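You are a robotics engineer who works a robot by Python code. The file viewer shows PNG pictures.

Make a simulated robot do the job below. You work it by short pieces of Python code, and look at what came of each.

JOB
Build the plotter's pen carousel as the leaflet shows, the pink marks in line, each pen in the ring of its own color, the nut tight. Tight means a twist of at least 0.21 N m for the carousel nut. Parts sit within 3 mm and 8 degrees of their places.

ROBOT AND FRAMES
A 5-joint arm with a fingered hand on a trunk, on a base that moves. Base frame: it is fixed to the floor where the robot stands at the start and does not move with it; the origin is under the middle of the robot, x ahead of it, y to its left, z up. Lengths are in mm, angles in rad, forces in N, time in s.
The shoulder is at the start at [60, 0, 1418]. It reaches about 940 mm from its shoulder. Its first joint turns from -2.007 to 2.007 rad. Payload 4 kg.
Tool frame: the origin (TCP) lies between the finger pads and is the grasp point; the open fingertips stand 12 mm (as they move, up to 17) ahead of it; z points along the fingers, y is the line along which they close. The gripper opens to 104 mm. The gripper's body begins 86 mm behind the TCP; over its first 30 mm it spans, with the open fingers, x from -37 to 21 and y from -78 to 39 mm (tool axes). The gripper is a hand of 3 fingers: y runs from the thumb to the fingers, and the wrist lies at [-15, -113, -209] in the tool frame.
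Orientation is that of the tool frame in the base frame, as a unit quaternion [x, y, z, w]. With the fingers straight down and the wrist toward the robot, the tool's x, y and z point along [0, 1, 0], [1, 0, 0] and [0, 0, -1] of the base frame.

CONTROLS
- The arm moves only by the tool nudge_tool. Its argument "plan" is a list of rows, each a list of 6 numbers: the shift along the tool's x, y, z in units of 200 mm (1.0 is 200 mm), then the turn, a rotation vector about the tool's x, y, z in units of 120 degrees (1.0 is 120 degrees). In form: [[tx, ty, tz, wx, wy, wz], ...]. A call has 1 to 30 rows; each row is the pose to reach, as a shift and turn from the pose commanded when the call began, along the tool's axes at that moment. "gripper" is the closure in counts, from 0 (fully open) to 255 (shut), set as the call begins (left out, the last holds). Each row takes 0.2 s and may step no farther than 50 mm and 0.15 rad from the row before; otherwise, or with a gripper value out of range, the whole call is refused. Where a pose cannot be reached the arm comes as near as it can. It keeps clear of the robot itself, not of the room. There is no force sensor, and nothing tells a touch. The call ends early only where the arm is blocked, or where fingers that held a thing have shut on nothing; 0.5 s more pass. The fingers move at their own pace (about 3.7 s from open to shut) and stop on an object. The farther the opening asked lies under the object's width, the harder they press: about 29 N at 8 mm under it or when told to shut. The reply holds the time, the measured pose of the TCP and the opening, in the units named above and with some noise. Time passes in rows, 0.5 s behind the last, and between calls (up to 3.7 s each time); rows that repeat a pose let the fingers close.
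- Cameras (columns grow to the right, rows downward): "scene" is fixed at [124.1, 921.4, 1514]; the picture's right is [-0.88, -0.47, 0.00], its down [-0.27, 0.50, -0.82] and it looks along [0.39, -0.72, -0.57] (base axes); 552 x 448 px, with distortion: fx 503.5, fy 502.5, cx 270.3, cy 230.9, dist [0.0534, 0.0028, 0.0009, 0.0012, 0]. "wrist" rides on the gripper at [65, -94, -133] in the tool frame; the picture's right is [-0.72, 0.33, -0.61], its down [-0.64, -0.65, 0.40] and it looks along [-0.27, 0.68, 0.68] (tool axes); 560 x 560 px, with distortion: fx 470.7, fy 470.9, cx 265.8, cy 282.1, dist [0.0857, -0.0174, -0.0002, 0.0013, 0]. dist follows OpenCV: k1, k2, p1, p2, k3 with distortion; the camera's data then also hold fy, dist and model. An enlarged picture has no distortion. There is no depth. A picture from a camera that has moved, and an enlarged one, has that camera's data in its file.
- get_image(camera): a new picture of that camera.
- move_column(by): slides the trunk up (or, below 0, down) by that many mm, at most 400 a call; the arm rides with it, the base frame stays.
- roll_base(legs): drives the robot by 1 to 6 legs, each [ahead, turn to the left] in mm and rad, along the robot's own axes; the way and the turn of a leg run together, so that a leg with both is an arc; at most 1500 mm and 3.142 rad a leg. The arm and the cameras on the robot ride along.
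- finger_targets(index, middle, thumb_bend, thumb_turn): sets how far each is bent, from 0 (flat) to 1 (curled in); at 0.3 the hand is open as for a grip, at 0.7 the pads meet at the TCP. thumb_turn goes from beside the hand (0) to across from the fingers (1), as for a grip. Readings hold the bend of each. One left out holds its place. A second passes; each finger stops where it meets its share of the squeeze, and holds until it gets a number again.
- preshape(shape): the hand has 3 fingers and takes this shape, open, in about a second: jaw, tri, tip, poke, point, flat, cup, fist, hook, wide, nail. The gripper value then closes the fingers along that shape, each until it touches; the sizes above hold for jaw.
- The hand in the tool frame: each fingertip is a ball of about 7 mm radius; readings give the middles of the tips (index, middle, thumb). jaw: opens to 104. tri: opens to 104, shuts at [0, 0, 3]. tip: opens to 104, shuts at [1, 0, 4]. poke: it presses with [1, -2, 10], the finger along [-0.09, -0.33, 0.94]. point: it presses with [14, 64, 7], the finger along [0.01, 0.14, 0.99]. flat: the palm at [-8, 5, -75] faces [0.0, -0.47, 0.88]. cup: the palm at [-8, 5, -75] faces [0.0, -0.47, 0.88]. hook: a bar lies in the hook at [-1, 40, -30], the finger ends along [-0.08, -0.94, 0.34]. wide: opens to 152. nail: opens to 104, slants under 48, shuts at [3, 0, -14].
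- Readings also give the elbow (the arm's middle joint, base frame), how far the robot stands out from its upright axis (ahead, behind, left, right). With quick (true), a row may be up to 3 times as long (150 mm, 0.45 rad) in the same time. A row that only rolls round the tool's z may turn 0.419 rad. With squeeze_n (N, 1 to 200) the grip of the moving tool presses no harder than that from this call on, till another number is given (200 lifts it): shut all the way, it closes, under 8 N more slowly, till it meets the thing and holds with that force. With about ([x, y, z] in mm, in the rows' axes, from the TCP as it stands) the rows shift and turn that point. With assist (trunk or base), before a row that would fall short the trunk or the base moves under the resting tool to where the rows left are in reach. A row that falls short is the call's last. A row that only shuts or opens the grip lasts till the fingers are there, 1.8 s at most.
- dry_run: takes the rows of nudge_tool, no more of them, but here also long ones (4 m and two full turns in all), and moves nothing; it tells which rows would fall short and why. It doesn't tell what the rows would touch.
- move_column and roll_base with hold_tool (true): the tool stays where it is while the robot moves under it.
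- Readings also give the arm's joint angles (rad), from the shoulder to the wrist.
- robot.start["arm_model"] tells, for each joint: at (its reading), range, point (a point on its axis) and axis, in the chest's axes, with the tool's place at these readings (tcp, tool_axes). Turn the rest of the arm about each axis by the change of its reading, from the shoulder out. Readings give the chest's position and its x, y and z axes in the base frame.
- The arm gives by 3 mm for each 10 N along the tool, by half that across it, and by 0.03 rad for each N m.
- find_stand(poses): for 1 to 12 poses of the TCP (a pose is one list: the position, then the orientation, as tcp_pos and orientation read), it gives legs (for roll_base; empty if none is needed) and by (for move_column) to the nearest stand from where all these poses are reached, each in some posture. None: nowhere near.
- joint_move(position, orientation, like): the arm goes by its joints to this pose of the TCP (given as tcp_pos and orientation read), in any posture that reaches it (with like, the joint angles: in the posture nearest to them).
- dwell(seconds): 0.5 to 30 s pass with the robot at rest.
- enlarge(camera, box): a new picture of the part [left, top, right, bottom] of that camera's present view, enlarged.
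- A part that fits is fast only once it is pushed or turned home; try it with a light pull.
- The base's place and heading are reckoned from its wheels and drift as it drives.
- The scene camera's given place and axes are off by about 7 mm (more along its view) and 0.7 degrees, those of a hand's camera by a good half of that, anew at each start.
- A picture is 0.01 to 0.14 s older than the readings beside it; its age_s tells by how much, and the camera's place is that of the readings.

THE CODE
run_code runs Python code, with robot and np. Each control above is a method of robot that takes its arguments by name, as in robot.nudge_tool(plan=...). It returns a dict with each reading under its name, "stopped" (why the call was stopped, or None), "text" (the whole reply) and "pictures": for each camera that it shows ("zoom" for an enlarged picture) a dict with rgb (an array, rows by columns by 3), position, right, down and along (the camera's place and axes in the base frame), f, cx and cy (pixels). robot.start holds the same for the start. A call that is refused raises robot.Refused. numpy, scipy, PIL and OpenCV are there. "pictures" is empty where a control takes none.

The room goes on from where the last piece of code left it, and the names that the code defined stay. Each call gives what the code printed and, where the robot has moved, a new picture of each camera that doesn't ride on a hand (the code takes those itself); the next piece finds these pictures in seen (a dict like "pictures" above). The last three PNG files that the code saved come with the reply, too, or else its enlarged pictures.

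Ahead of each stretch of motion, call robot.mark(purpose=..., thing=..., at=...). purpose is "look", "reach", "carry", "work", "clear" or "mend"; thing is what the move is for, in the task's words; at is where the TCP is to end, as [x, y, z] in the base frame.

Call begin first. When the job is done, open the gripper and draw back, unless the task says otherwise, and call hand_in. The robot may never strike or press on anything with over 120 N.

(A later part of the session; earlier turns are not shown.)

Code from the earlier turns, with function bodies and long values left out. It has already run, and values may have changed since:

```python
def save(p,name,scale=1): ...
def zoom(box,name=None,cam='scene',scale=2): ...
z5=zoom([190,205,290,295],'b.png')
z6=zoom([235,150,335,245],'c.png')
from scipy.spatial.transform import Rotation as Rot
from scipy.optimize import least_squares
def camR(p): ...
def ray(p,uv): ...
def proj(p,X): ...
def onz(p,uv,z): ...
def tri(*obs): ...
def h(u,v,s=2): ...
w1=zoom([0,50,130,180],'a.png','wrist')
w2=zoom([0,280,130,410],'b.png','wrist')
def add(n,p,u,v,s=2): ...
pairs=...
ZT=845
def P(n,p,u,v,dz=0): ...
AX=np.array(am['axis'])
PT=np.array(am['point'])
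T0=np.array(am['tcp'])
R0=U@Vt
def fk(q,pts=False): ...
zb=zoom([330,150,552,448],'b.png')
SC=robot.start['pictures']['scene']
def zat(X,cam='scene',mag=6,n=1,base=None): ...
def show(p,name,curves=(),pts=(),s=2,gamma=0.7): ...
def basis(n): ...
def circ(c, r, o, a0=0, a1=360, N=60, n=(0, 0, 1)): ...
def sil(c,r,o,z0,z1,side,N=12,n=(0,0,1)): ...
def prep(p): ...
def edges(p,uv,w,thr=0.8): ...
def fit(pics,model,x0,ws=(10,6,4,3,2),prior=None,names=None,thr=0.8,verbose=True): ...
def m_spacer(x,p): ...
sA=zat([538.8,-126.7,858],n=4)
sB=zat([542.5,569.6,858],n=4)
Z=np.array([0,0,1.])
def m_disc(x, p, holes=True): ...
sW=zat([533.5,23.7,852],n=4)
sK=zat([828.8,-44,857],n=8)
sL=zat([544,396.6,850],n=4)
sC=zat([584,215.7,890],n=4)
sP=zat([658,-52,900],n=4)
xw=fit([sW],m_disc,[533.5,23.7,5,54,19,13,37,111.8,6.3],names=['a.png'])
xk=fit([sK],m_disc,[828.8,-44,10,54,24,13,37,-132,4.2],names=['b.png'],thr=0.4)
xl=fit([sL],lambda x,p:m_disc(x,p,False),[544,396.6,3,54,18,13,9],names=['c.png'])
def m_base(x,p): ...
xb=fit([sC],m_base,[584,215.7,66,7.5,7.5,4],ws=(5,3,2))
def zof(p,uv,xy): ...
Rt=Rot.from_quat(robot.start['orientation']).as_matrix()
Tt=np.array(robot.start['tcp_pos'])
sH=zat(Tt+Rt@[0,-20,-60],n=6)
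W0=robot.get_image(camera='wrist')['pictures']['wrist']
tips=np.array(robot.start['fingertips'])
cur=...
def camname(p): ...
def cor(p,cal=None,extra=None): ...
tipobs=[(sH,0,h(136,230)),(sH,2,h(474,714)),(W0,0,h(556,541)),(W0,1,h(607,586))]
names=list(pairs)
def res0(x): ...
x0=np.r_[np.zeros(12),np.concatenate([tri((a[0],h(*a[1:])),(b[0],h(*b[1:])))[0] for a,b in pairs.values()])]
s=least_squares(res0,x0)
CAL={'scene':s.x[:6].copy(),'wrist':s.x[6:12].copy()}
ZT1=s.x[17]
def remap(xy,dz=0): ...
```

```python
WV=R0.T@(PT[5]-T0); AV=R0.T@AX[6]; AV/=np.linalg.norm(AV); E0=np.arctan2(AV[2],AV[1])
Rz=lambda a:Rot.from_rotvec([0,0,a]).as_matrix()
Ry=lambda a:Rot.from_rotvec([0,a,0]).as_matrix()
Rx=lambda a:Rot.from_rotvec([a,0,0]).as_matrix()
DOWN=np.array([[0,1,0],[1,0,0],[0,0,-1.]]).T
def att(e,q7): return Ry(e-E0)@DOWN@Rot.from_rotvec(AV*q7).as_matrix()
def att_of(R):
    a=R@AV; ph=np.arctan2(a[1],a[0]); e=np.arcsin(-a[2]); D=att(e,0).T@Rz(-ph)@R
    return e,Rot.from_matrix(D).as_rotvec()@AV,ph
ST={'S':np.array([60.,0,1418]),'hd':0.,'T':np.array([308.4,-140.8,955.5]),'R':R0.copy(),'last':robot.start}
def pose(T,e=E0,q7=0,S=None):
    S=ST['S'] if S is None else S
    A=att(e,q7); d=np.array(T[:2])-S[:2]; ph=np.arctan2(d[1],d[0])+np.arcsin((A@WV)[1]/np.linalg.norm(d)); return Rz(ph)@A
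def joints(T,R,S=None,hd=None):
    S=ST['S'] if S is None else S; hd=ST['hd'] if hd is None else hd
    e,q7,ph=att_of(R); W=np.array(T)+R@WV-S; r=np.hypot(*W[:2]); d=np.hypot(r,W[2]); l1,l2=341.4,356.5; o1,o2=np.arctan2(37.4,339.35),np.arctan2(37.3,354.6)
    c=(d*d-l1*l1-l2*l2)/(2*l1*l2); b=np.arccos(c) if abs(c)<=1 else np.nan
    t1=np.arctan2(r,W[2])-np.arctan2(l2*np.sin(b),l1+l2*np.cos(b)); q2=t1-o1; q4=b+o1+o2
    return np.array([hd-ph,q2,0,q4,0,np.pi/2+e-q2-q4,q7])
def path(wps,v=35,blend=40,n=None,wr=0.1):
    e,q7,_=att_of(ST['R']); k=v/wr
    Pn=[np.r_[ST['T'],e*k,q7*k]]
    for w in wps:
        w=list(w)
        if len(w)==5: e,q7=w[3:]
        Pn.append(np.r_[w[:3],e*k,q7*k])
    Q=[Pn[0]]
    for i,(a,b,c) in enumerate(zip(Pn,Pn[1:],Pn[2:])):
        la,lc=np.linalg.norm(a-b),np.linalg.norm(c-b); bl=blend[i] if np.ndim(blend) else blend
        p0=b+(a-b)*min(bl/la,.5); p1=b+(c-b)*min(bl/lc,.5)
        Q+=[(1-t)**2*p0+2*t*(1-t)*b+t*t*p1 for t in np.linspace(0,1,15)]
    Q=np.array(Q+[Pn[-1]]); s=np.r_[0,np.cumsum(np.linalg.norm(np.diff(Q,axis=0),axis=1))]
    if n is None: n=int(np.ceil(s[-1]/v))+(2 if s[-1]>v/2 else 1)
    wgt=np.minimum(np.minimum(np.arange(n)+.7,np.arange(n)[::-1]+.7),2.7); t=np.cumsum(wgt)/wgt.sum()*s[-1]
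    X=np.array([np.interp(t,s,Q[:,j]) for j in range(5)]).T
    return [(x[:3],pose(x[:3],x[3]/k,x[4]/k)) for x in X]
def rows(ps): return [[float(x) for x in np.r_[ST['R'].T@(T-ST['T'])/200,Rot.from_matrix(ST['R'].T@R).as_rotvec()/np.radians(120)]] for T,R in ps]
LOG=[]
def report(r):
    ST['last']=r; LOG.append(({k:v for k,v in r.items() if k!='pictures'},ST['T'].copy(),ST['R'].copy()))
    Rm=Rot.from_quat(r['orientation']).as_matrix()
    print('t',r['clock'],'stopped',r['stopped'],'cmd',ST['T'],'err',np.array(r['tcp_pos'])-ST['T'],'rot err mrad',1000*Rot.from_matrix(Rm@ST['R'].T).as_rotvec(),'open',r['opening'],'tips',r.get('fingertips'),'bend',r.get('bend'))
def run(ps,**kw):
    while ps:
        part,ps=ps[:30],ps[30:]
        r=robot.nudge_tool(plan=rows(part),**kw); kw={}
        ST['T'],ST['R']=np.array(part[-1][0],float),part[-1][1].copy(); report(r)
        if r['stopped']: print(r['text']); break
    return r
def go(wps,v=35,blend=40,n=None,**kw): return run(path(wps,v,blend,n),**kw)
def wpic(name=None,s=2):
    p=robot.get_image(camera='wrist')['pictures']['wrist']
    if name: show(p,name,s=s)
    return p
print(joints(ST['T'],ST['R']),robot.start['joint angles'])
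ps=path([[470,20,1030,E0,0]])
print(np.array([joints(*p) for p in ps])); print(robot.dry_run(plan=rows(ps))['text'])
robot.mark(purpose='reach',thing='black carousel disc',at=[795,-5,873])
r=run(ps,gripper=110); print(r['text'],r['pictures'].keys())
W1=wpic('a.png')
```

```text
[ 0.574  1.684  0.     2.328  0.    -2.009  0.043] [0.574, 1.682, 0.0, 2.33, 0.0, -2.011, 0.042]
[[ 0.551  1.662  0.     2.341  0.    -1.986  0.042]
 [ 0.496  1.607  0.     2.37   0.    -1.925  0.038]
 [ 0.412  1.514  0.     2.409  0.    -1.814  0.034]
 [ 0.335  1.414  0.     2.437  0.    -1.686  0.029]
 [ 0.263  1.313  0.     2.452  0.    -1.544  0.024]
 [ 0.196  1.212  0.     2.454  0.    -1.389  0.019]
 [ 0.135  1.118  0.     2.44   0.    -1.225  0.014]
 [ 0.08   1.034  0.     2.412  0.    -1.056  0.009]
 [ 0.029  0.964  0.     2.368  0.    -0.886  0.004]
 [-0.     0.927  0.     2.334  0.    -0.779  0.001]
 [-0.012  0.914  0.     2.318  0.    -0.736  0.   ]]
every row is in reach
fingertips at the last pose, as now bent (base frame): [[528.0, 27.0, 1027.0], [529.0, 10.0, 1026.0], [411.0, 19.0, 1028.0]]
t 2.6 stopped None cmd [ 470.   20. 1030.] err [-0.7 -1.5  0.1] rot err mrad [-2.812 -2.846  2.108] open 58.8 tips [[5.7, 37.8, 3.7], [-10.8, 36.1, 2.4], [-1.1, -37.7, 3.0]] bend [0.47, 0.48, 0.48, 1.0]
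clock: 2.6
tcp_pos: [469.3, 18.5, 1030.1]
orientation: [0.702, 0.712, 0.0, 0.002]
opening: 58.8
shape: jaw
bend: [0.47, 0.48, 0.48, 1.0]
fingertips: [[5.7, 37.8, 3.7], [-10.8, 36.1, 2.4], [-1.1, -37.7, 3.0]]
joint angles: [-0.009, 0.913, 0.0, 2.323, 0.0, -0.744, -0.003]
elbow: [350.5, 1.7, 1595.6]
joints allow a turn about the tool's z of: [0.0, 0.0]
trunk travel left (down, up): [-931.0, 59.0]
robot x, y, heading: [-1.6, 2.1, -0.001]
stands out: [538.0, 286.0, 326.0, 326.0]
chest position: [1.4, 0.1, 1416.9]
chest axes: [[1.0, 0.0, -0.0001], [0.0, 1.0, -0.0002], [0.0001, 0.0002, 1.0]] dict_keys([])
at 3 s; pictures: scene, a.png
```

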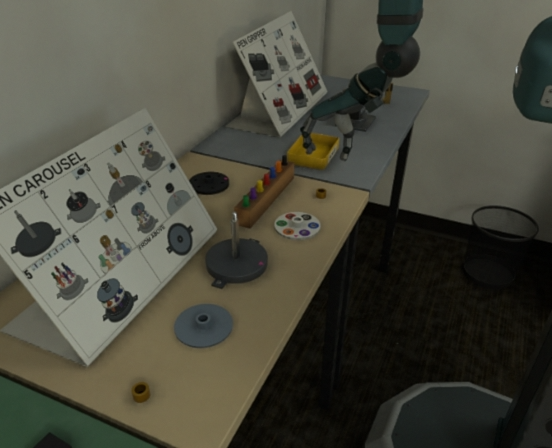

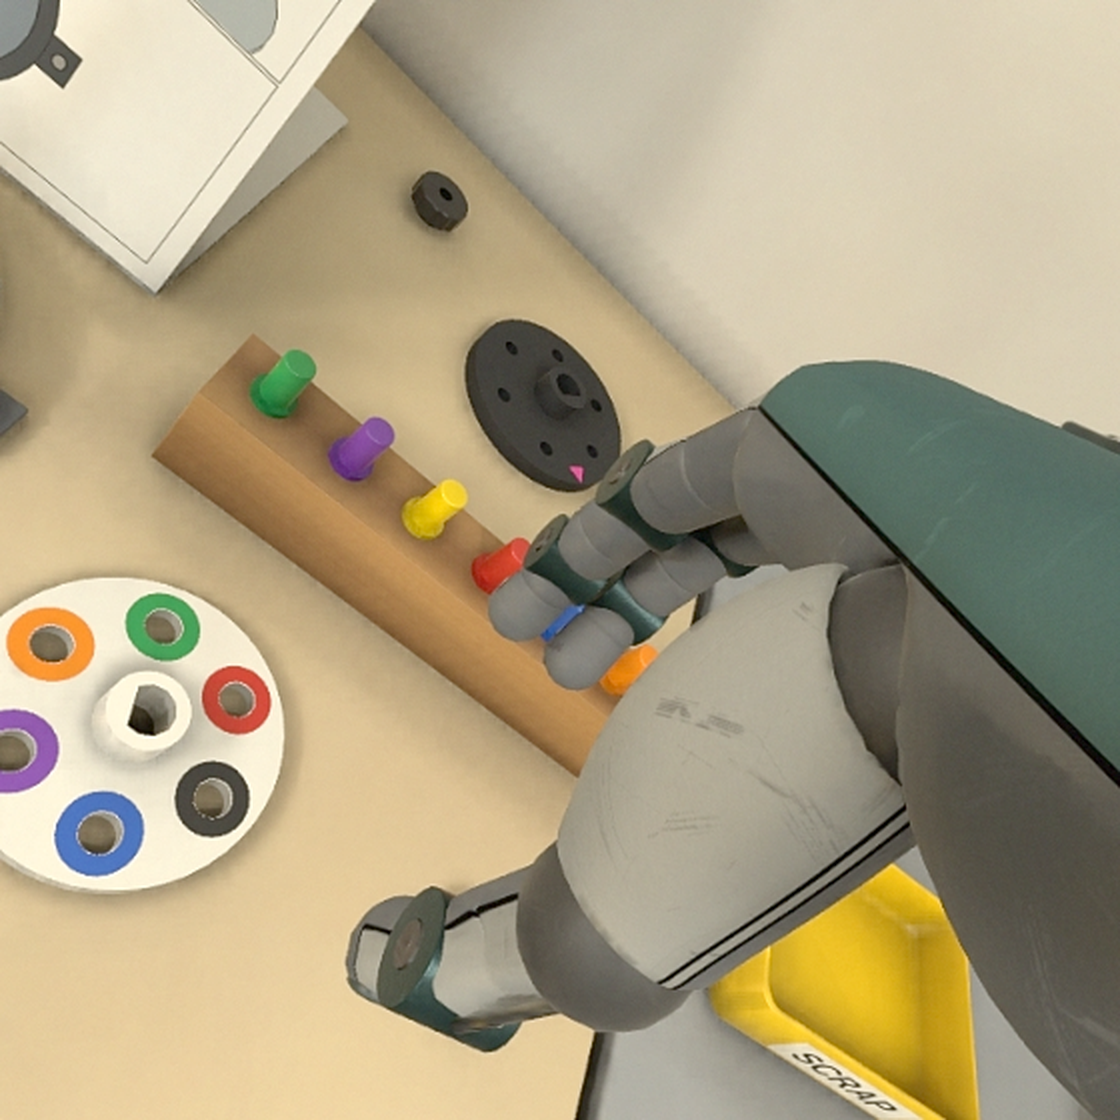

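```python
ZT=850
W1c=cor(W1)
nut=onz(W1c,h(445,195),ZT+18); print(nut, onz(W1c,h(346,122),ZT),onz(W1c,h(362,22),ZT),onz(W1c,h(735,405),ZT))
def zc_(X,cam='scene',mag=6,n=2):
    base=cor(SC if cam=='scene' else wpic())
    return cor(zat(X,cam,mag,n,base))
v1N=zc_(nut,'wrist',6,4); v1K=zc_([795,-5,860],'wrist',5,4); v1W=zc_([511.7,58.6,856],'wrist',3,2); v1P=zc_([630,75,900],'wrist',3,2); v1P2=zc_([630,10,900],'wrist',4,2)
r1=ST['last']; Rt1=Rot.from_quat(r1['orientation']).as_matrix(); Tt1=np.array(r1['tcp_pos']); tips1=np.array(r1['fingertips'])
sH1=zc_(Tt1+Rt1@[0,-20,-50],n=6)
def handgrid(p,name,r=None):
    r=r or ST['last']; R=Rot.from_quat(r['orientation']).as_matrix(); T=np.array(r['tcp_pos'])
    cur=[proj(p,T+np.array([[0,y,z] for z in range(-140,21,2)])@R.T) for y in (-50,0,50)]+[proj(p,T+np.array([[0,y,z] for y in range(-100,81,2)])@R.T) for z in (-100,-50,0)]
    show(p,name,cur,proj(p,T+np.array(r['fingertips'])@R.T))
handgrid(sH1,'a.png'); show(v1N,'b.png'); show(v1P,'c.png')
```

```text
[848.485 109.49  868.   ] [856.353 172.434 850.   ] [941.43  210.595 850.   ] [ 956.294 -123.278  850.   ]
at 3 s; pictures: a.png, b.png, c.png
```

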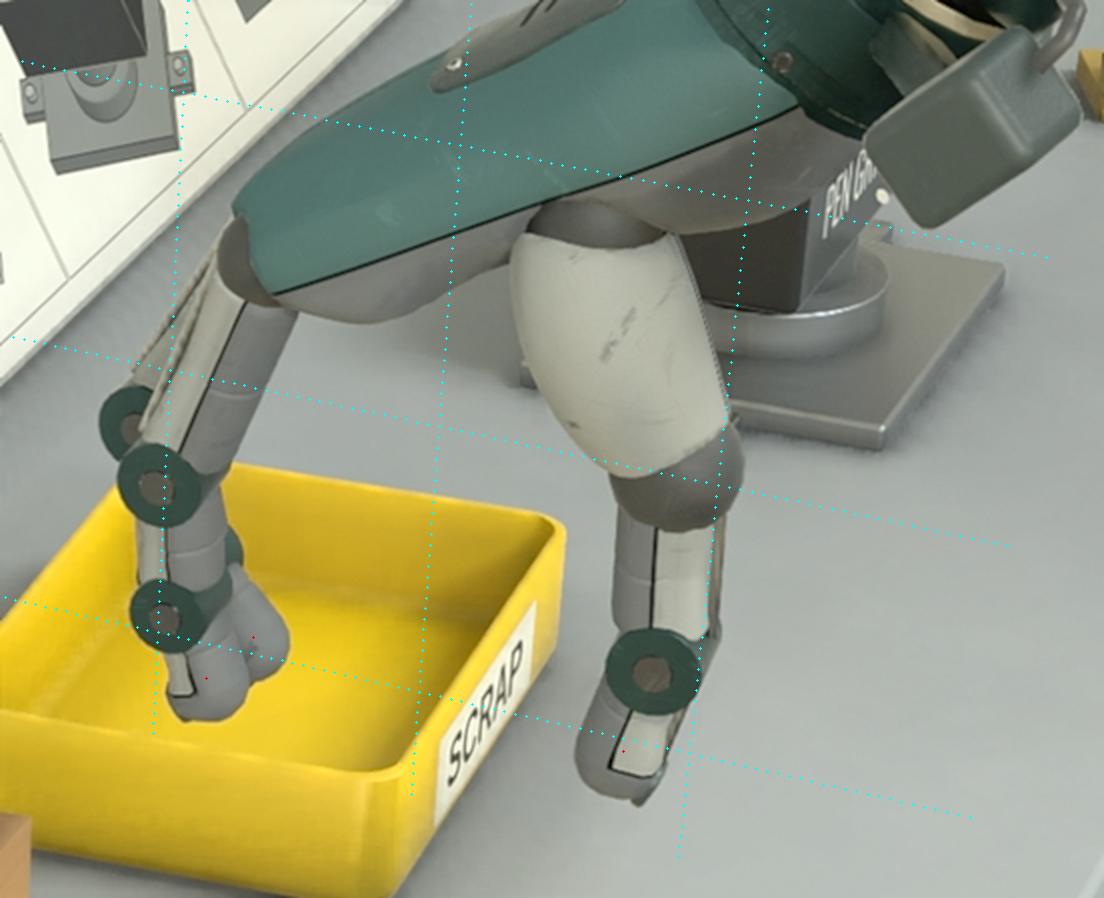

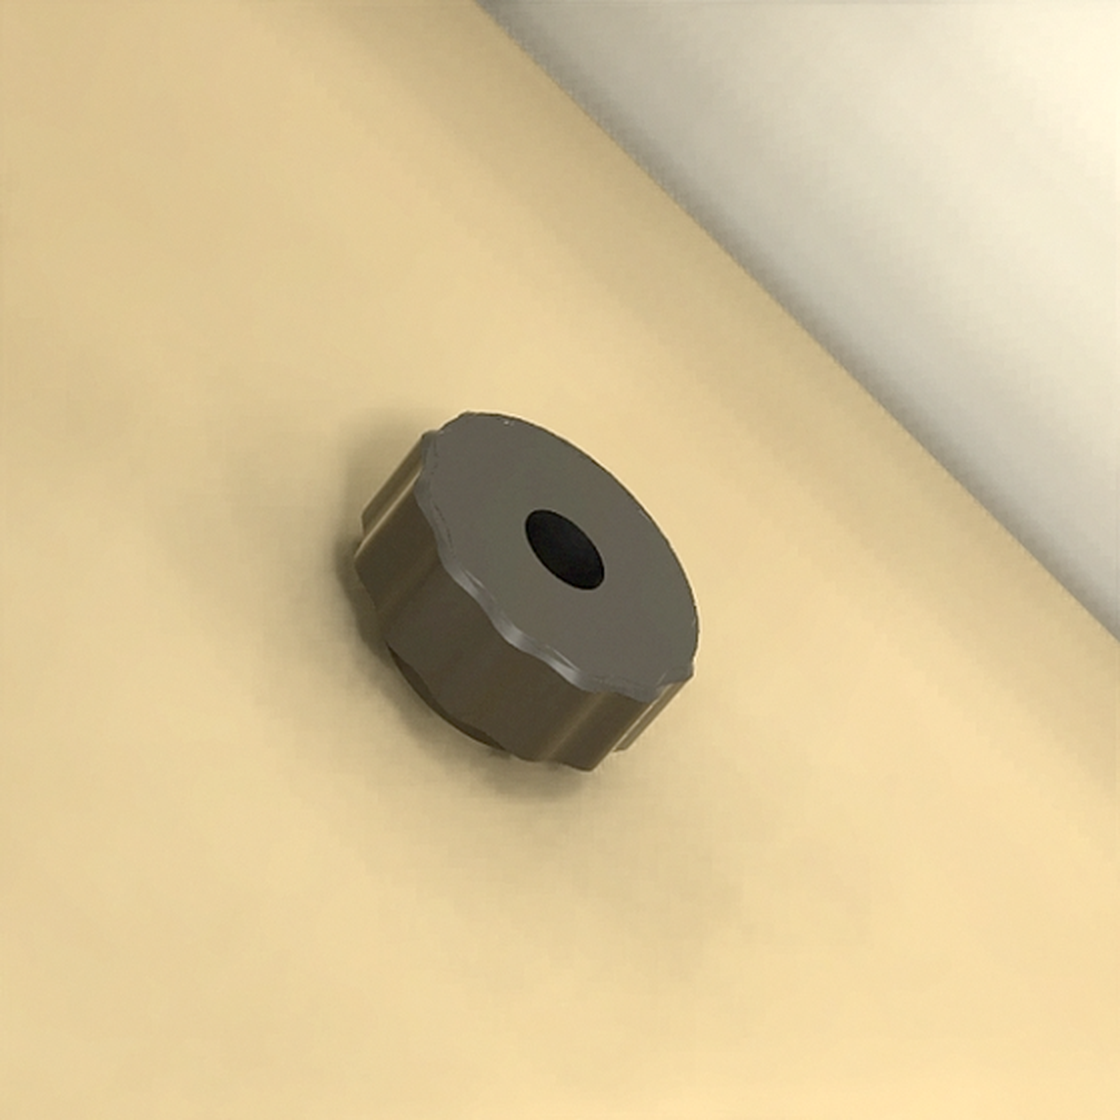

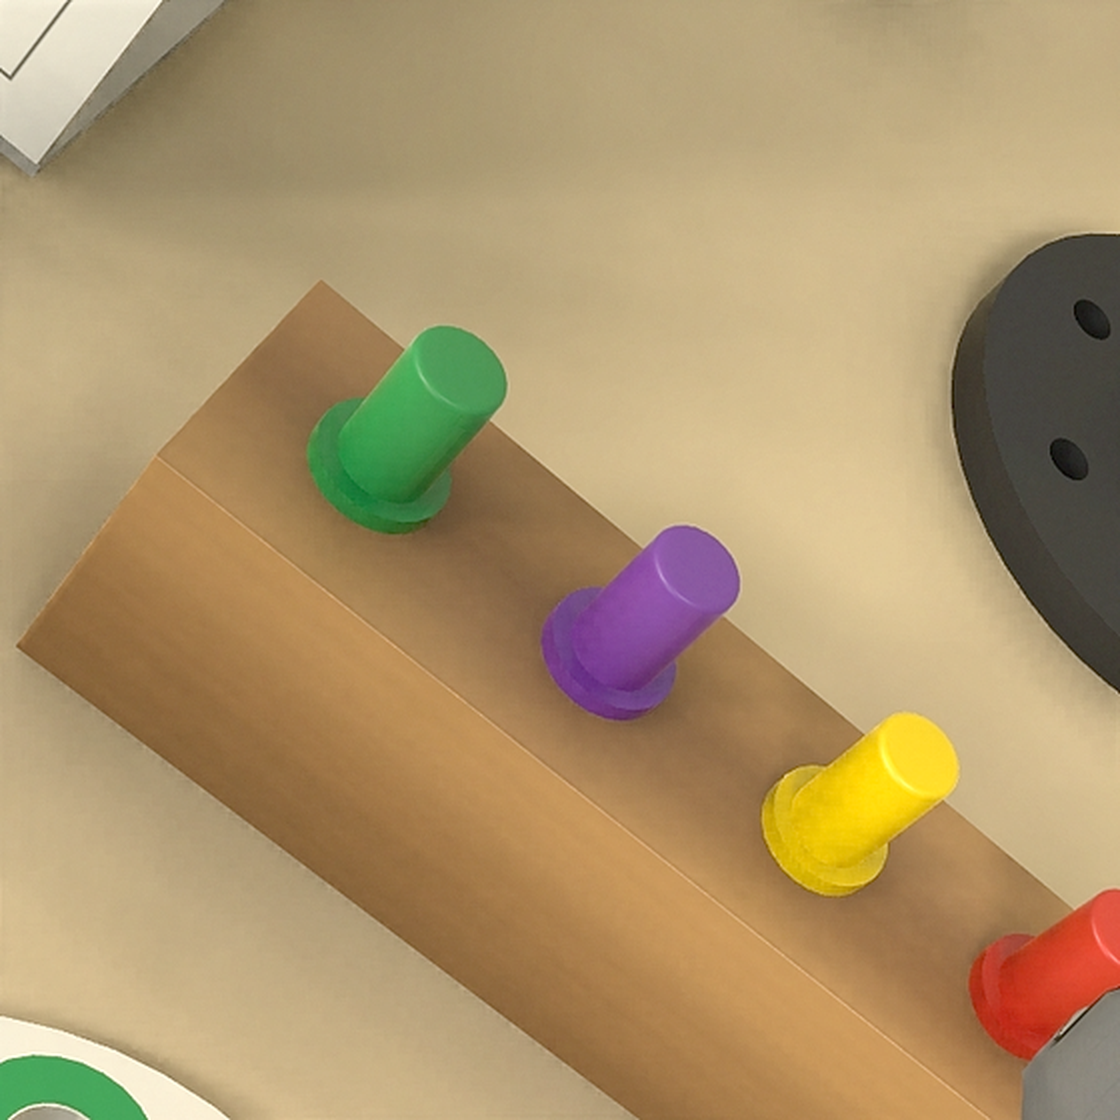

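```python
class PD(dict):
    used=None
    def __getitem__(s,k):
        if s.used is not None: s.used.add(k)
        return dict.__getitem__(s,k)
PP=PD(); PRI={}; OB={}
def par(n,v,sig,mean=None):
    v=np.atleast_1d(np.array(v,float)); PP[n]=v.copy(); PRI[n]=(v.copy() if mean is None else np.zeros_like(v)+mean,np.zeros_like(v)+sig)
def cam(p,P=PP):
    raw=p.get('_raw',p); nm=camname(raw); c=P[nm]; 
    if '_R' not in p: p['_R']=camR(raw)
    R=p['_R']; pos=np.array(raw['position'])+R@c[:3]; R=R@Rot.from_rotvec(c[3:]/1000).as_matrix()
    if nm=='wrist':
        Rv,tv=viewT(p['view'],P); pos=Rv@pos+tv; R=Rv@R
    q=dict(p); q.update(position=pos,right=R[:,0],down=R[:,1],along=R[:,2]); q['_raw']={k:raw[k] for k in('position','right','down','along')}
    return q
VIEWS={}; STANDS={0:np.zeros(3)}
def standT(k,P=PP):
    if k==0: return np.eye(3),np.zeros(3)
    s=P['stand%d'%k]; R=Rz(s[2]/1000); c=STANDS[k]; return R,c-R@c+[s[0],s[1],0]
def viewT(v,P=PP):
    V=VIEWS[v]; d=P['v'+v]; R=Rot.from_rotvec(d[3:]/1000).as_matrix(); t=V['T']-R@V['T']+d[:3]
    Rs,ts=standT(V['stand'],P); return Rs@R,Rs@t+ts
def toolpose(v,P=PP):
    R,t=viewT(v,P); return R@VIEWS[v]['T']+t,R@VIEWS[v]['R']
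ST['stand']=0
def newview(v,r=None):
    r=r or ST['last']; VIEWS[v]=dict(T=np.array(r['tcp_pos']),R=Rot.from_quat(r['orientation']).as_matrix(),stand=ST['stand'],r=r,cT=ST['T'].copy(),cR=ST['R'].copy()); par('v'+v,np.zeros(6),[.4,.4,.4,1.5,1.5,1.5]); ST['view']=v
def oedge(n,p,fn,thr=0.6,sig=1.5): prep(p); OB[n]=dict(p=p,fn=fn,kind='e',thr=thr,sig=sig)
def opoint(n,p,fn,uv,sig=1.): OB[n]=dict(p=p,fn=fn,kind='p',uv=np.array(uv),sig=sig)
def ofun(n,fn): OB[n]=dict(fn=fn,kind='f')
def detect(o,w):
    q=cam(o['p']); o['E']=[edges(q,proj(q,c),w,o['thr']) for c in o['fn'](PP,q['position'])]; o['w']=w
    o['e'],o['n'],o['ok']=[np.concatenate([e[i] for e in o['E']]) for i in range(3)]
    if o.get('mask') is not None:
        ij=np.clip(np.round(o['e']).astype(int),0,np.array(o['mask'].shape[::-1])-1); o['ok']&=o['mask'][ij[:,1],ij[:,0]]
def ores(o):
    if o['kind']=='f': return np.atleast_1d(o['fn'](PP))
    q=cam(o['p'])
    if o['kind']=='p': return (proj(q,o['fn'](PP))[0]-o['uv'])/o['sig']
    return ((proj(q,np.concatenate(o['fn'](PP,q['position'])))-o['e'])*o['n']).sum(1)[o['ok']]/o['sig']
def solve(names=None,free=None,ws=(None,),new=(),it=3,verbose=True):
    names=list(OB) if names is None else names; keys=[k for k in PP if free is None or k in free]
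    off=dict(zip(keys,np.cumsum([0]+[len(PP[k]) for k in keys]))); N=sum(len(PP[k]) for k in keys)
    for w in ws:
        for n in names:
            if OB[n]['kind']=='e' and w and (n in new or new=='all'): detect(OB[n],w)
        for _ in range(it):
            H=np.zeros((N,N)); g=np.zeros(N)
            for k in keys:
                m,sg=PRI[k]; i=off[k]+np.arange(len(m)); H[i,i]+=1/sg**2; g[i]+=(PP[k]-m)/sg**2
            for n in names:
                o=OB[n]; PP.used=set(); r=ores(o); us=[k for k in PP.used if k in off]; PP.used=None
                if len(r)==0 or not us: continue
                J=[];I=[]
                for k in us:
                    for j in range(len(PP[k])):
                        PP[k][j]+=1e-3; J.append((ores(o)-r)/1e-3); PP[k][j]-=1e-3; I.append(off[k]+j)
                J=np.array(J).T; I=np.array(I)
                wt=1/(1+(r*o['sig']/max(0.6,o['w']/4))**2) if o['kind']=='e' else 1/(1+(r/3)**2)
                H[np.ix_(I,I)]+=J.T@(J*wt[:,None]); g[I]+=J.T@(wt*r)
            dx=-np.linalg.solve(H,g)
            for k in keys: PP[k][:]+=dx[off[k]:off[k]+len(PP[k])]
    sd=np.sqrt(np.diag(np.linalg.inv(H))); solve.sd={k:sd[off[k]:off[k]+len(PP[k])] for k in keys}
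    if verbose: print({n:(round(float(np.median(np.abs(ores(OB[n])))*OB[n].get('sig',1)),2),len(ores(OB[n]))) for n in names if (n in new or new=='all') and len(ores(OB[n]))})
def pr(*ks):
    for k in ks: print(k,PP[k],'+-',np.round(solve.sd.get(k,0),2))
def oshow(ns,name,**kw):
    ns=[ns] if isinstance(ns,str) else ns; q=cam(OB[ns[0]]['p']); show(q,name,[proj(q,c) for n in ns for c in OB[n]['fn'](PP,q['position'])],**kw)
def g_disc(c,R,d,o,holes=True):
    # d: thick,R,hubtop,hubr,ringR(or bore),holer ; R's x axis points to the mark
    n=R[:,2]; t=c+n*d[0]; hb=c+n*d[2]
    L=[circ(t,d[1],o,N=90,n=n),circ(c,d[1],o,-50,50,20,n=n),circ(hb,d[3],o,N=40,n=n),sil(c,d[3],o,d[0]+2,d[2]-2,1,5,n),sil(c,d[3],o,d[0]+2,d[2]-2,-1,5,n)]
    if holes:
        for k in range(6):
            a=np.radians(30+60*k); L.append(circ(t+R@[d[4]*np.cos(a),d[4]*np.sin(a),0],d[5],o,N=24,n=n))
    else: L.append(circ(hb,d[4],o,N=40,n=n))
    return L
def g_sp(c,n,d,o):
    t=c+n*d[0]; return [circ(t,d[1],o,n=n),circ(t,d[2],o,n=n),circ(c,d[1],o,-75,75,25,n),sil(c,d[1],o,2,d[0]-2,1,10,n),sil(c,d[1],o,2,d[0]-2,-1,10,n)]
def g_pen(c,n,d,o):
    # c: underside of the collar; d: top,r,collar r,collar h
    return [circ(c+n*d[0],d[1]-.2,o,100,260,24,n),sil(c,d[1],o,8,d[0]-2,1,12,n),sil(c,d[1],o,8,d[0]-2,-1,12,n),circ(c,d[2],o,-85,85,30,n),circ(c+n*d[3],d[2],o,92,125,6,n),circ(c+n*d[3],d[2],o,-125,-92,6,n)]
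def at(P,k,dz=0): return np.array([P[k][0],P[k][1],P['zt'][0]+dz])
par('scene',CAL['scene'],[5,5,8,9,9,9],0); par('wrist',CAL['wrist'],[3,3,3,5,5,5],0); par('zt',849.5,10)
par('K',[794.8,-5.1,-132.2],20); par('dK',[10,53,24,13.2,36.7,4.2],2); par('W',[511.7,58.6,111.6],20); par('dW',[6.5,53,20.5,13.2,36.7,12.5],2)
par('L',[525.9,414.9],20); par('dL',[4,53,18,13.2,8.8],2); par('A',[517.2,-89.1],20); par('B',[527.4,580.5],20); par('dS',[16,13.2,8.8],2)
par('blk',[616.6,-139.6,3.6,262,40,46],5); par('dP',[23,6,8.5,3],2)
def blk(P,i,j,k): b=P['blk']; return at(P,'blk',k*b[5])+Rz(np.radians(b[2]))@[i*b[4],j*b[3],0]
PENS=['green','purple','yellow','red','blue','orange','black']
for n,u,v in [('green',181,435),('purple',249,364),('yellow',314,297),('red',376,233),('blue',435,171),('orange',492,112),('black',545,56)]: par('p'+n,onz(cor(z6),h(u,v),918.8)[:2],10)
newview('0',robot.start); newview('1')
for p in (w1,w2,W0): p['view']='0'
for p in (v1N,v1K,v1W,v1P,v1P2,W1): p['view']='1'
fK=lambda P,o:g_disc(at(P,'K'),Rz(np.radians(P['K'][2])),P['dK'],o)
fW=lambda P,o:g_disc(at(P,'W'),Rz(np.radians(P['W'][2])),P['dW'],o)
fL=lambda P,o:g_disc(at(P,'L'),np.eye(3),P['dL'],o,False)
fS=lambda k:(lambda P,o:g_sp(at(P,k),Z,P['dS'],o))
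fP=lambda k:(lambda P,o:g_pen(at(P,'p'+k,P['blk'][5]),Z,P['dP'],o))
oedge('sK',sK,fK,.4); oedge('sW',sW,fW); oedge('sL',sL,fL); oedge('sA',sA,fS('A')); oedge('sB',sB,fS('B'))
for k in PENS: oedge('s'+k,sP,fP(k))
opoint('b1',w1,lambda P:blk(P,0,0,1),h(368,605)); opoint('b2',z6,lambda P:blk(P,0,0,1),h(640,118)); opoint('b3',w1,lambda P:blk(P,0,0,0),h(107,988)); opoint('b4',z6,lambda P:blk(P,0,0,0),h(636,264))
opoint('b5',w1,lambda P:blk(P,1,0,1),h(293,407)); opoint('b6',v1P,lambda P:blk(P,1,1,1),h(321,280)); opoint('b7',v1P,lambda P:blk(P,0,1,1),h(157,454)); opoint('b8',v1P,lambda P:blk(P,0,1,0),h(16,646))
opoint('b9',z5,lambda P:blk(P,0,1,0),h(655,237)); opoint('b10',z5,lambda P:blk(P,0,1,1),h(652,62)); opoint('b11',z5,lambda P:blk(P,1,1,1),h(492,25))
def ftip(v,i): return lambda P:(lambda T,R:T+R@VIEWS[v]['r']['fingertips'][i])(*toolpose(v,P))
for j,(p,i,uv) in enumerate(tipobs): opoint('t0%d'%j,p,ftip('0',i),uv,3)
opoint('t10',W1,ftip('1',0),h(525,605),3); opoint('t11',W1,ftip('1',1),h(578,655),3)
opoint('t12',sH1,ftip('1',0),h(208,680),3); opoint('t13',sH1,ftip('1',2),h(619,755),3)
solve(ws=(5,3),new='all',verbose=False)
oedge('1K',v1K,fK,.4,2); oedge('1W',v1W,fW,sig=2); oedge('0black',w1,fP('black'),sig=2)
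for k in PENS[:3]: oedge('1'+k,v1P,fP(k),sig=2)
solve(ws=(12,8,4,3,2),new='all')
pr(*PP.keys()); oshow('1K','a.png'); oshow('1W','b.png'); oshow(['1green','1purple','1yellow'],'c.png')
```

```text
{'sK': (0.01, 287), 'sW': (0.24, 300), 'sL': (0.02, 200), 'sA': (0.01, 165), 'sB': (0.02, 165), 'sgreen': (0.25, 90), 'spurple': (0.02, 90), 'syellow': (0.23, 90), 'sred': (0.01, 90), 'sblue': (0.02, 90), 'sorange': (0.02, 90), 'sblack': (0.25, 90), 'b1': (0.55, 2), 'b2': (0.32, 2), 'b3': (0.14, 2), 'b4': (0.88, 2), 'b5': (0.16, 2), 'b6': (0.25, 2), 'b7': (0.34, 2), 'b8': (0.1, 2), 'b9': (0.11, 2), 'b10': (0.84, 2), 'b11': (0.71, 2), 't00': (0.87, 2), 't01': (2.48, 2), 't02': (1.48, 2), 't03': (1.01, 2), 't10': (0.73, 2), 't11': (0.21, 2), 't12': (1.41, 2), 't13': (3.44, 2), '1K': (0.03, 301), '1W': (0.24, 261), '0black': (0.23, 90), '1green': (0.02, 90), '1purple': (0.01, 90), '1yellow': (0.24, 90)}
scene [ -0.028   5.644   2.665 -11.308   3.687   0.922] +- [2.76 1.24 3.22 0.92 2.39 1.69]
wrist [ 4.003 -1.504 -6.021 -4.466  3.921 -0.272] +- [0.66 0.74 0.95 2.11 1.9  2.08]
zt [848.394] +- [1.12]
K [ 796.701   -6.018 -132.438] +- [1.58 1.26 0.19]
dK [ 9.973 52.136 24.005 13.09  36.061  4.207] +- [0.12 0.19 0.16 0.09 0.14 0.05]
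W [512.491  58.682 111.543] +- [0.77 0.9  0.18]
dW [ 6.14  52.163 20.02  13.121 36.062 12.709] +- [0.16 0.17 0.2  0.07 0.13 0.05]
L [526.494 416.543] +- [1.27 1.39]
dL [ 4.041 51.972 18.11  13.032  8.637] +- [0.2  0.18 0.2  0.09 0.09]
A [517.947 -89.473] +- [0.89 1.12]
B [527.861 582.642] +- [1.65 1.81]
dS [16.044 12.921  8.636] +- [0.14 0.06 0.06]
blk [ 617.18  -139.249    3.168  256.275   39.749   47.049] +- [1.21 1.19 0.17 0.86 0.3  0.21]
dP [23.72   6.146  8.696  3.138] +- [0.11 0.04 0.07 0.17]
pgreen [623.909  97.945] +- [1.01 0.96]
ppurple [625.889  61.96 ] +- [1.02 0.96]
pyellow [627.958  25.955] +- [1.04 0.97]
pred [629.952 -10.105] +- [1.07 1.01]
pblue [631.983 -46.127] +- [1.11 1.05]
porange [633.991 -82.284] +- [1.15 1.1 ]
pblack [ 635.946 -118.176] +- [1.2  1.15]
v0 [ 0.096 -0.058  0.133 -0.148 -1.079 -0.562] +- [0.38 0.38 0.37 1.41 1.3  1.33]
v1 [-0.095  0.025 -0.098 -0.443  1.013  0.248] +- [0.38 0.37 0.37 1.33 1.31 1.37]
at 3 s; pictures: a.png, b.png, c.png
```

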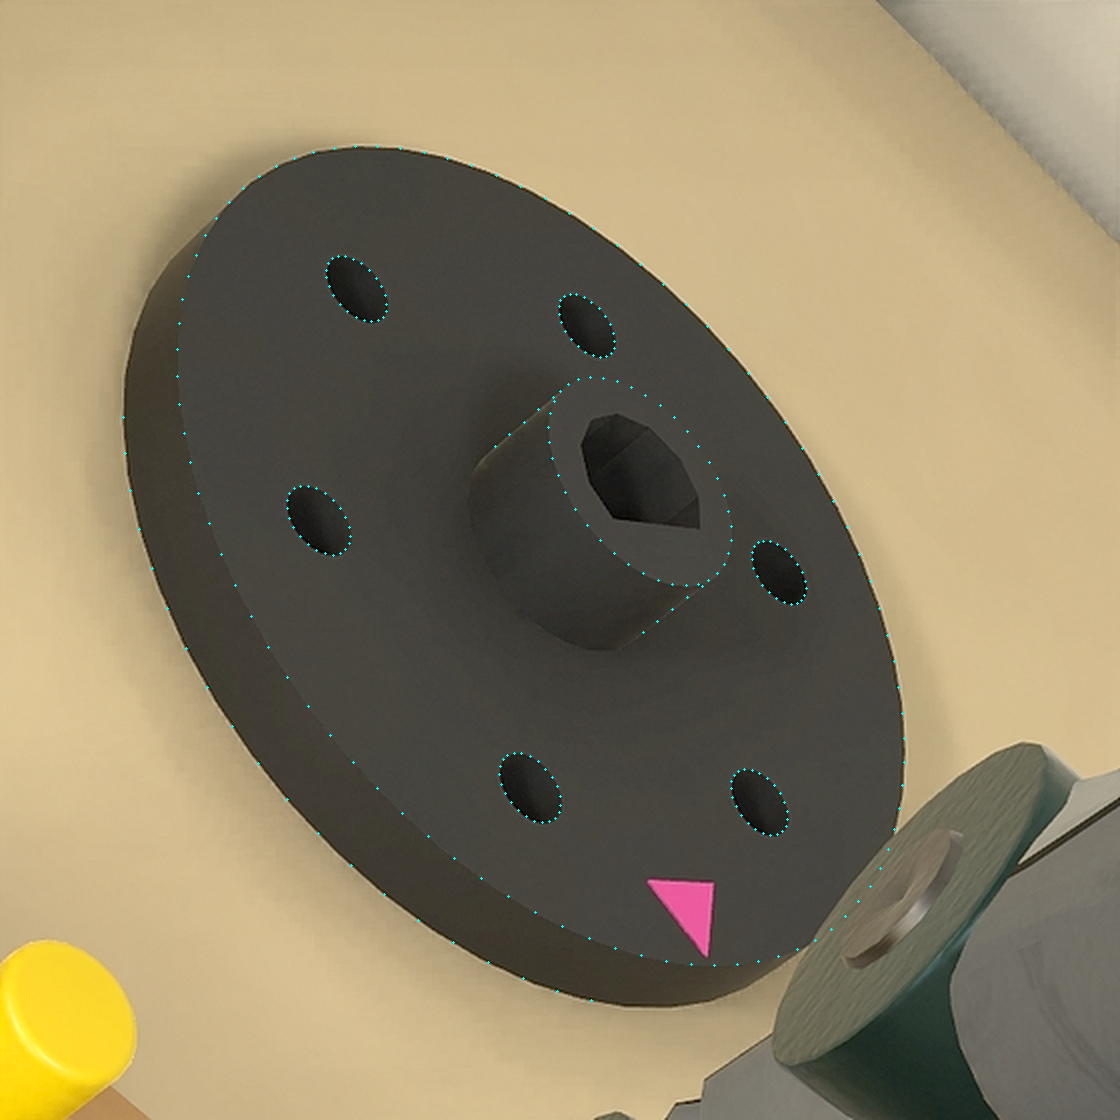

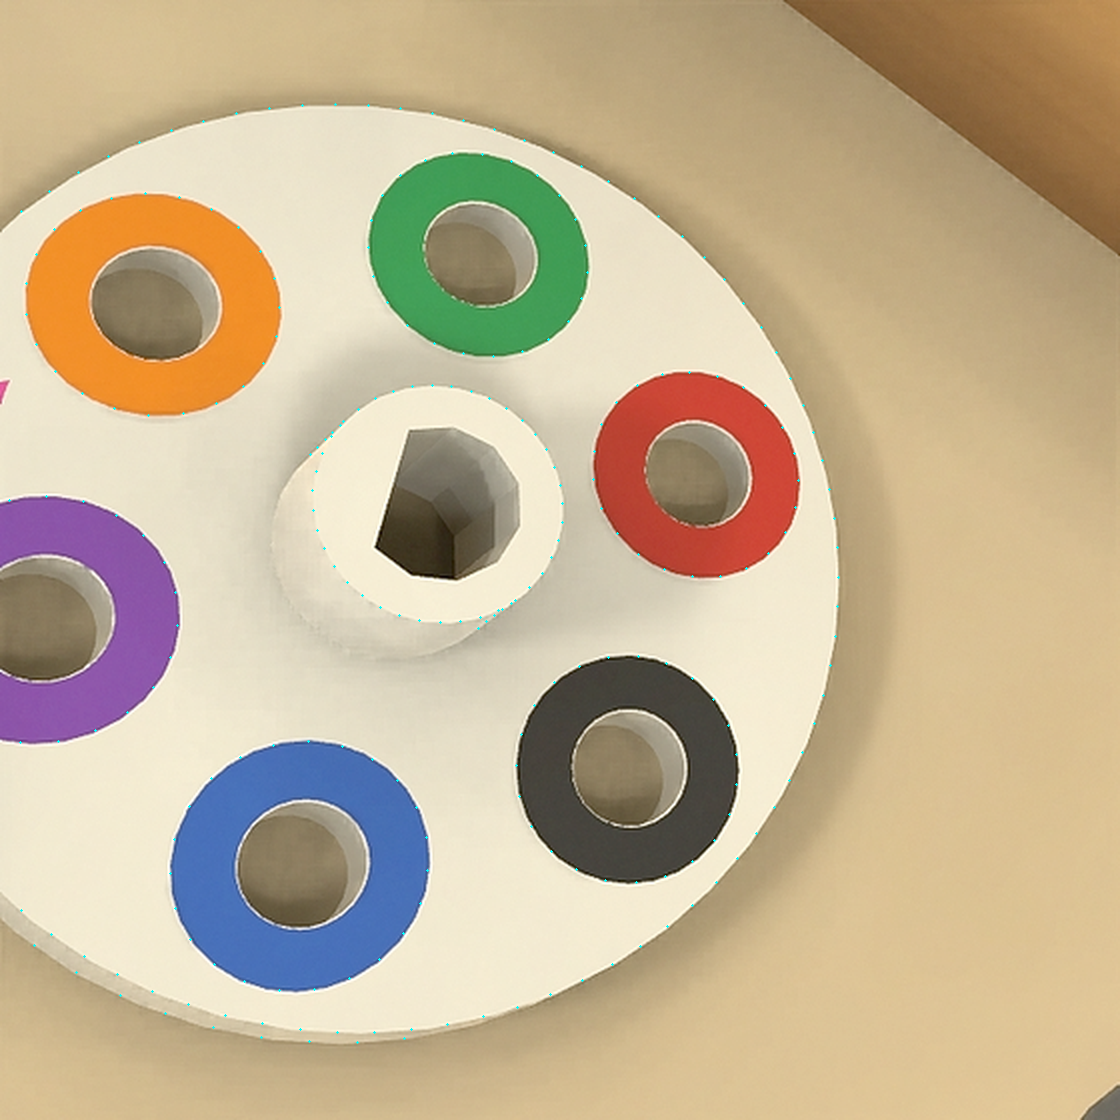

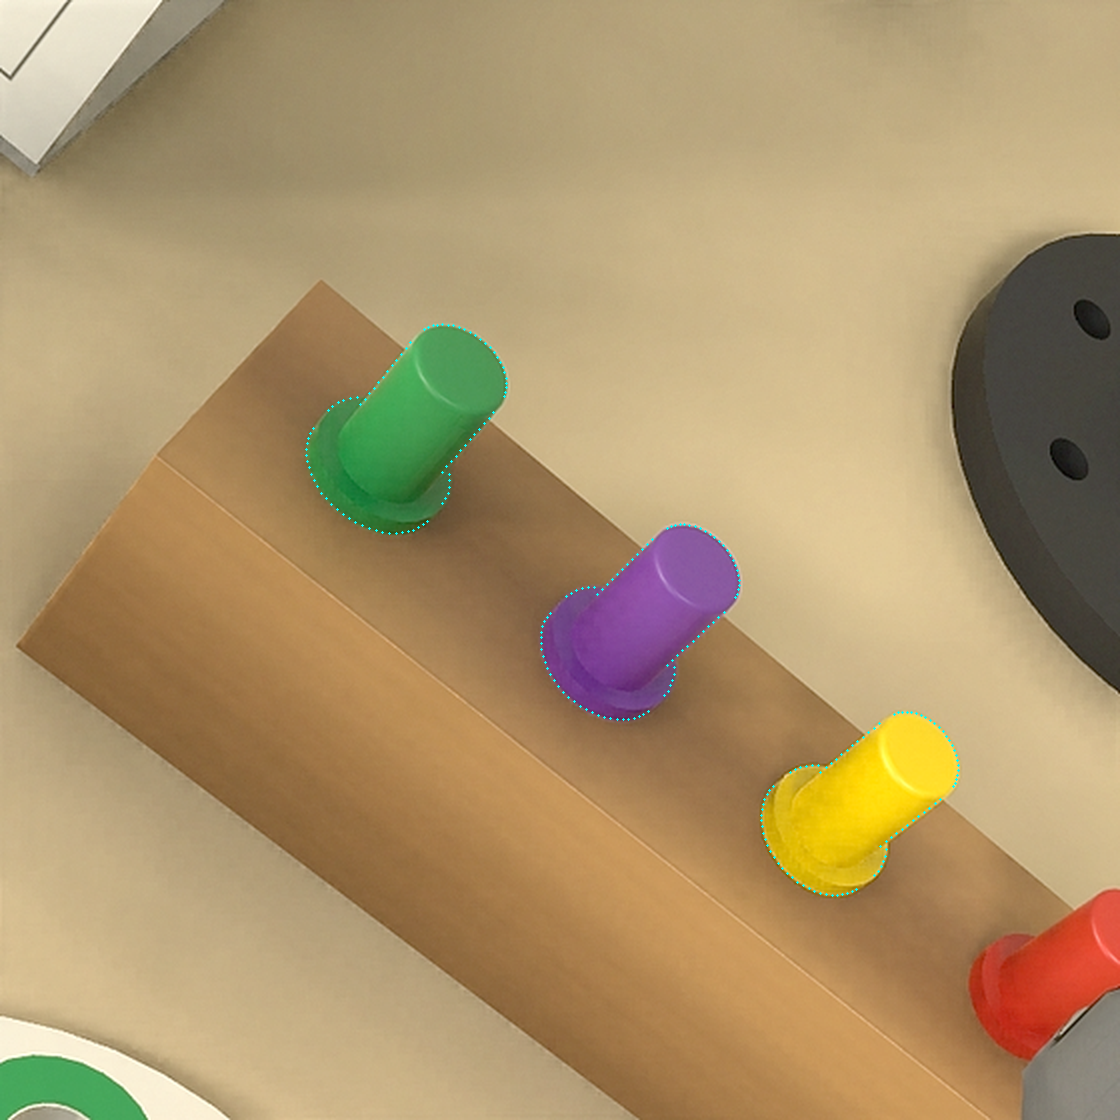

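```python
ofun('scale',lambda P:np.array([P['dK'][4]-36,P['dW'][4]-36])/0.02)
def column(by):
    r=robot.move_column(by=by); ST['T']=ST['T']+[0,0,by]; ST['S']=ST['S']+[0,0,by]; report(r); print(r['chest position']); return r
def zz(X,c='scene',mag=6,n=2):
    if c=='scene': base=cam(SC)
    else:
        base=wpic(); base['view']=ST['view']; base=cam(base)
    p=zat(np.array(X,float),c,mag,n,base); p['view']=ST['view']; return p
robot.mark(purpose='reach',thing='black carousel disc',at=[797,-6,871])
go([[796,-6,1030]],v=42)
column(-120)
newview('2'); W2=wpic('a.png')
v2K=zz(at(PP,'K',12),'wrist',2,4); sH2=zz([796,-6,900],n=4)
oedge('2K',v2K,fK,.4,2); solve(ws=(10,6,3,2),new=['2K']); pr('scene','wrist','zt','K','v0','v1','v2'); oshow('2K','b.png'); handgrid(cam(sH2),'c.png')
```

```text
t 5.3 stopped None cmd [ 796.   -6. 1030.] err [-0.3 -0.5  0.1] rot err mrad [-1.449  1.436  0.412] open 58.8 tips [[5.7, 37.8, 3.7], [-10.8, 36.1, 2.4], [-1.1, -37.7, 3.0]] bend [0.47, 0.48, 0.48, 1.0]
t 7.3 stopped None cmd [796.  -6. 910.] err [-0.7 -0.6  0.3] rot err mrad [-1.449  1.436  0.412] open 58.8 tips [[5.7, 37.8, 3.7], [-10.8, 36.1, 2.4], [-1.1, -37.7, 3.0]] bend [0.47, 0.48, 0.48, 1.0]
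[0.6, -0.1, 1298.9]
{'2K': (0.83, 155)}
scene [ -0.987   5.363   4.699 -11.549   5.1     1.048] +- [2.04 1.13 1.43 0.87 1.6  1.01]
wrist [ 4.057 -1.819 -6.013 -5.563  3.907 -0.49 ] +- [0.6  0.67 0.94 1.53 1.47 1.55]
zt [848.466] +- [0.78]
K [ 795.378   -6.163 -132.458] +- [0.65 0.86 0.12]
v0 [ 0.022 -0.031  0.054 -0.129 -0.821 -0.473] +- [0.37 0.37 0.36 1.41 1.25 1.29]
v1 [-0.349 -0.076 -0.474 -0.371  1.338  0.118] +- [0.31 0.34 0.31 1.27 1.26 1.25]
v2 [ 0.337  0.076  0.456 -0.064 -0.466 -0.059] +- [0.33 0.37 0.34 1.44 1.45 1.4 ]
at 7 s; pictures: scene, a.png, b.png, c.png
```

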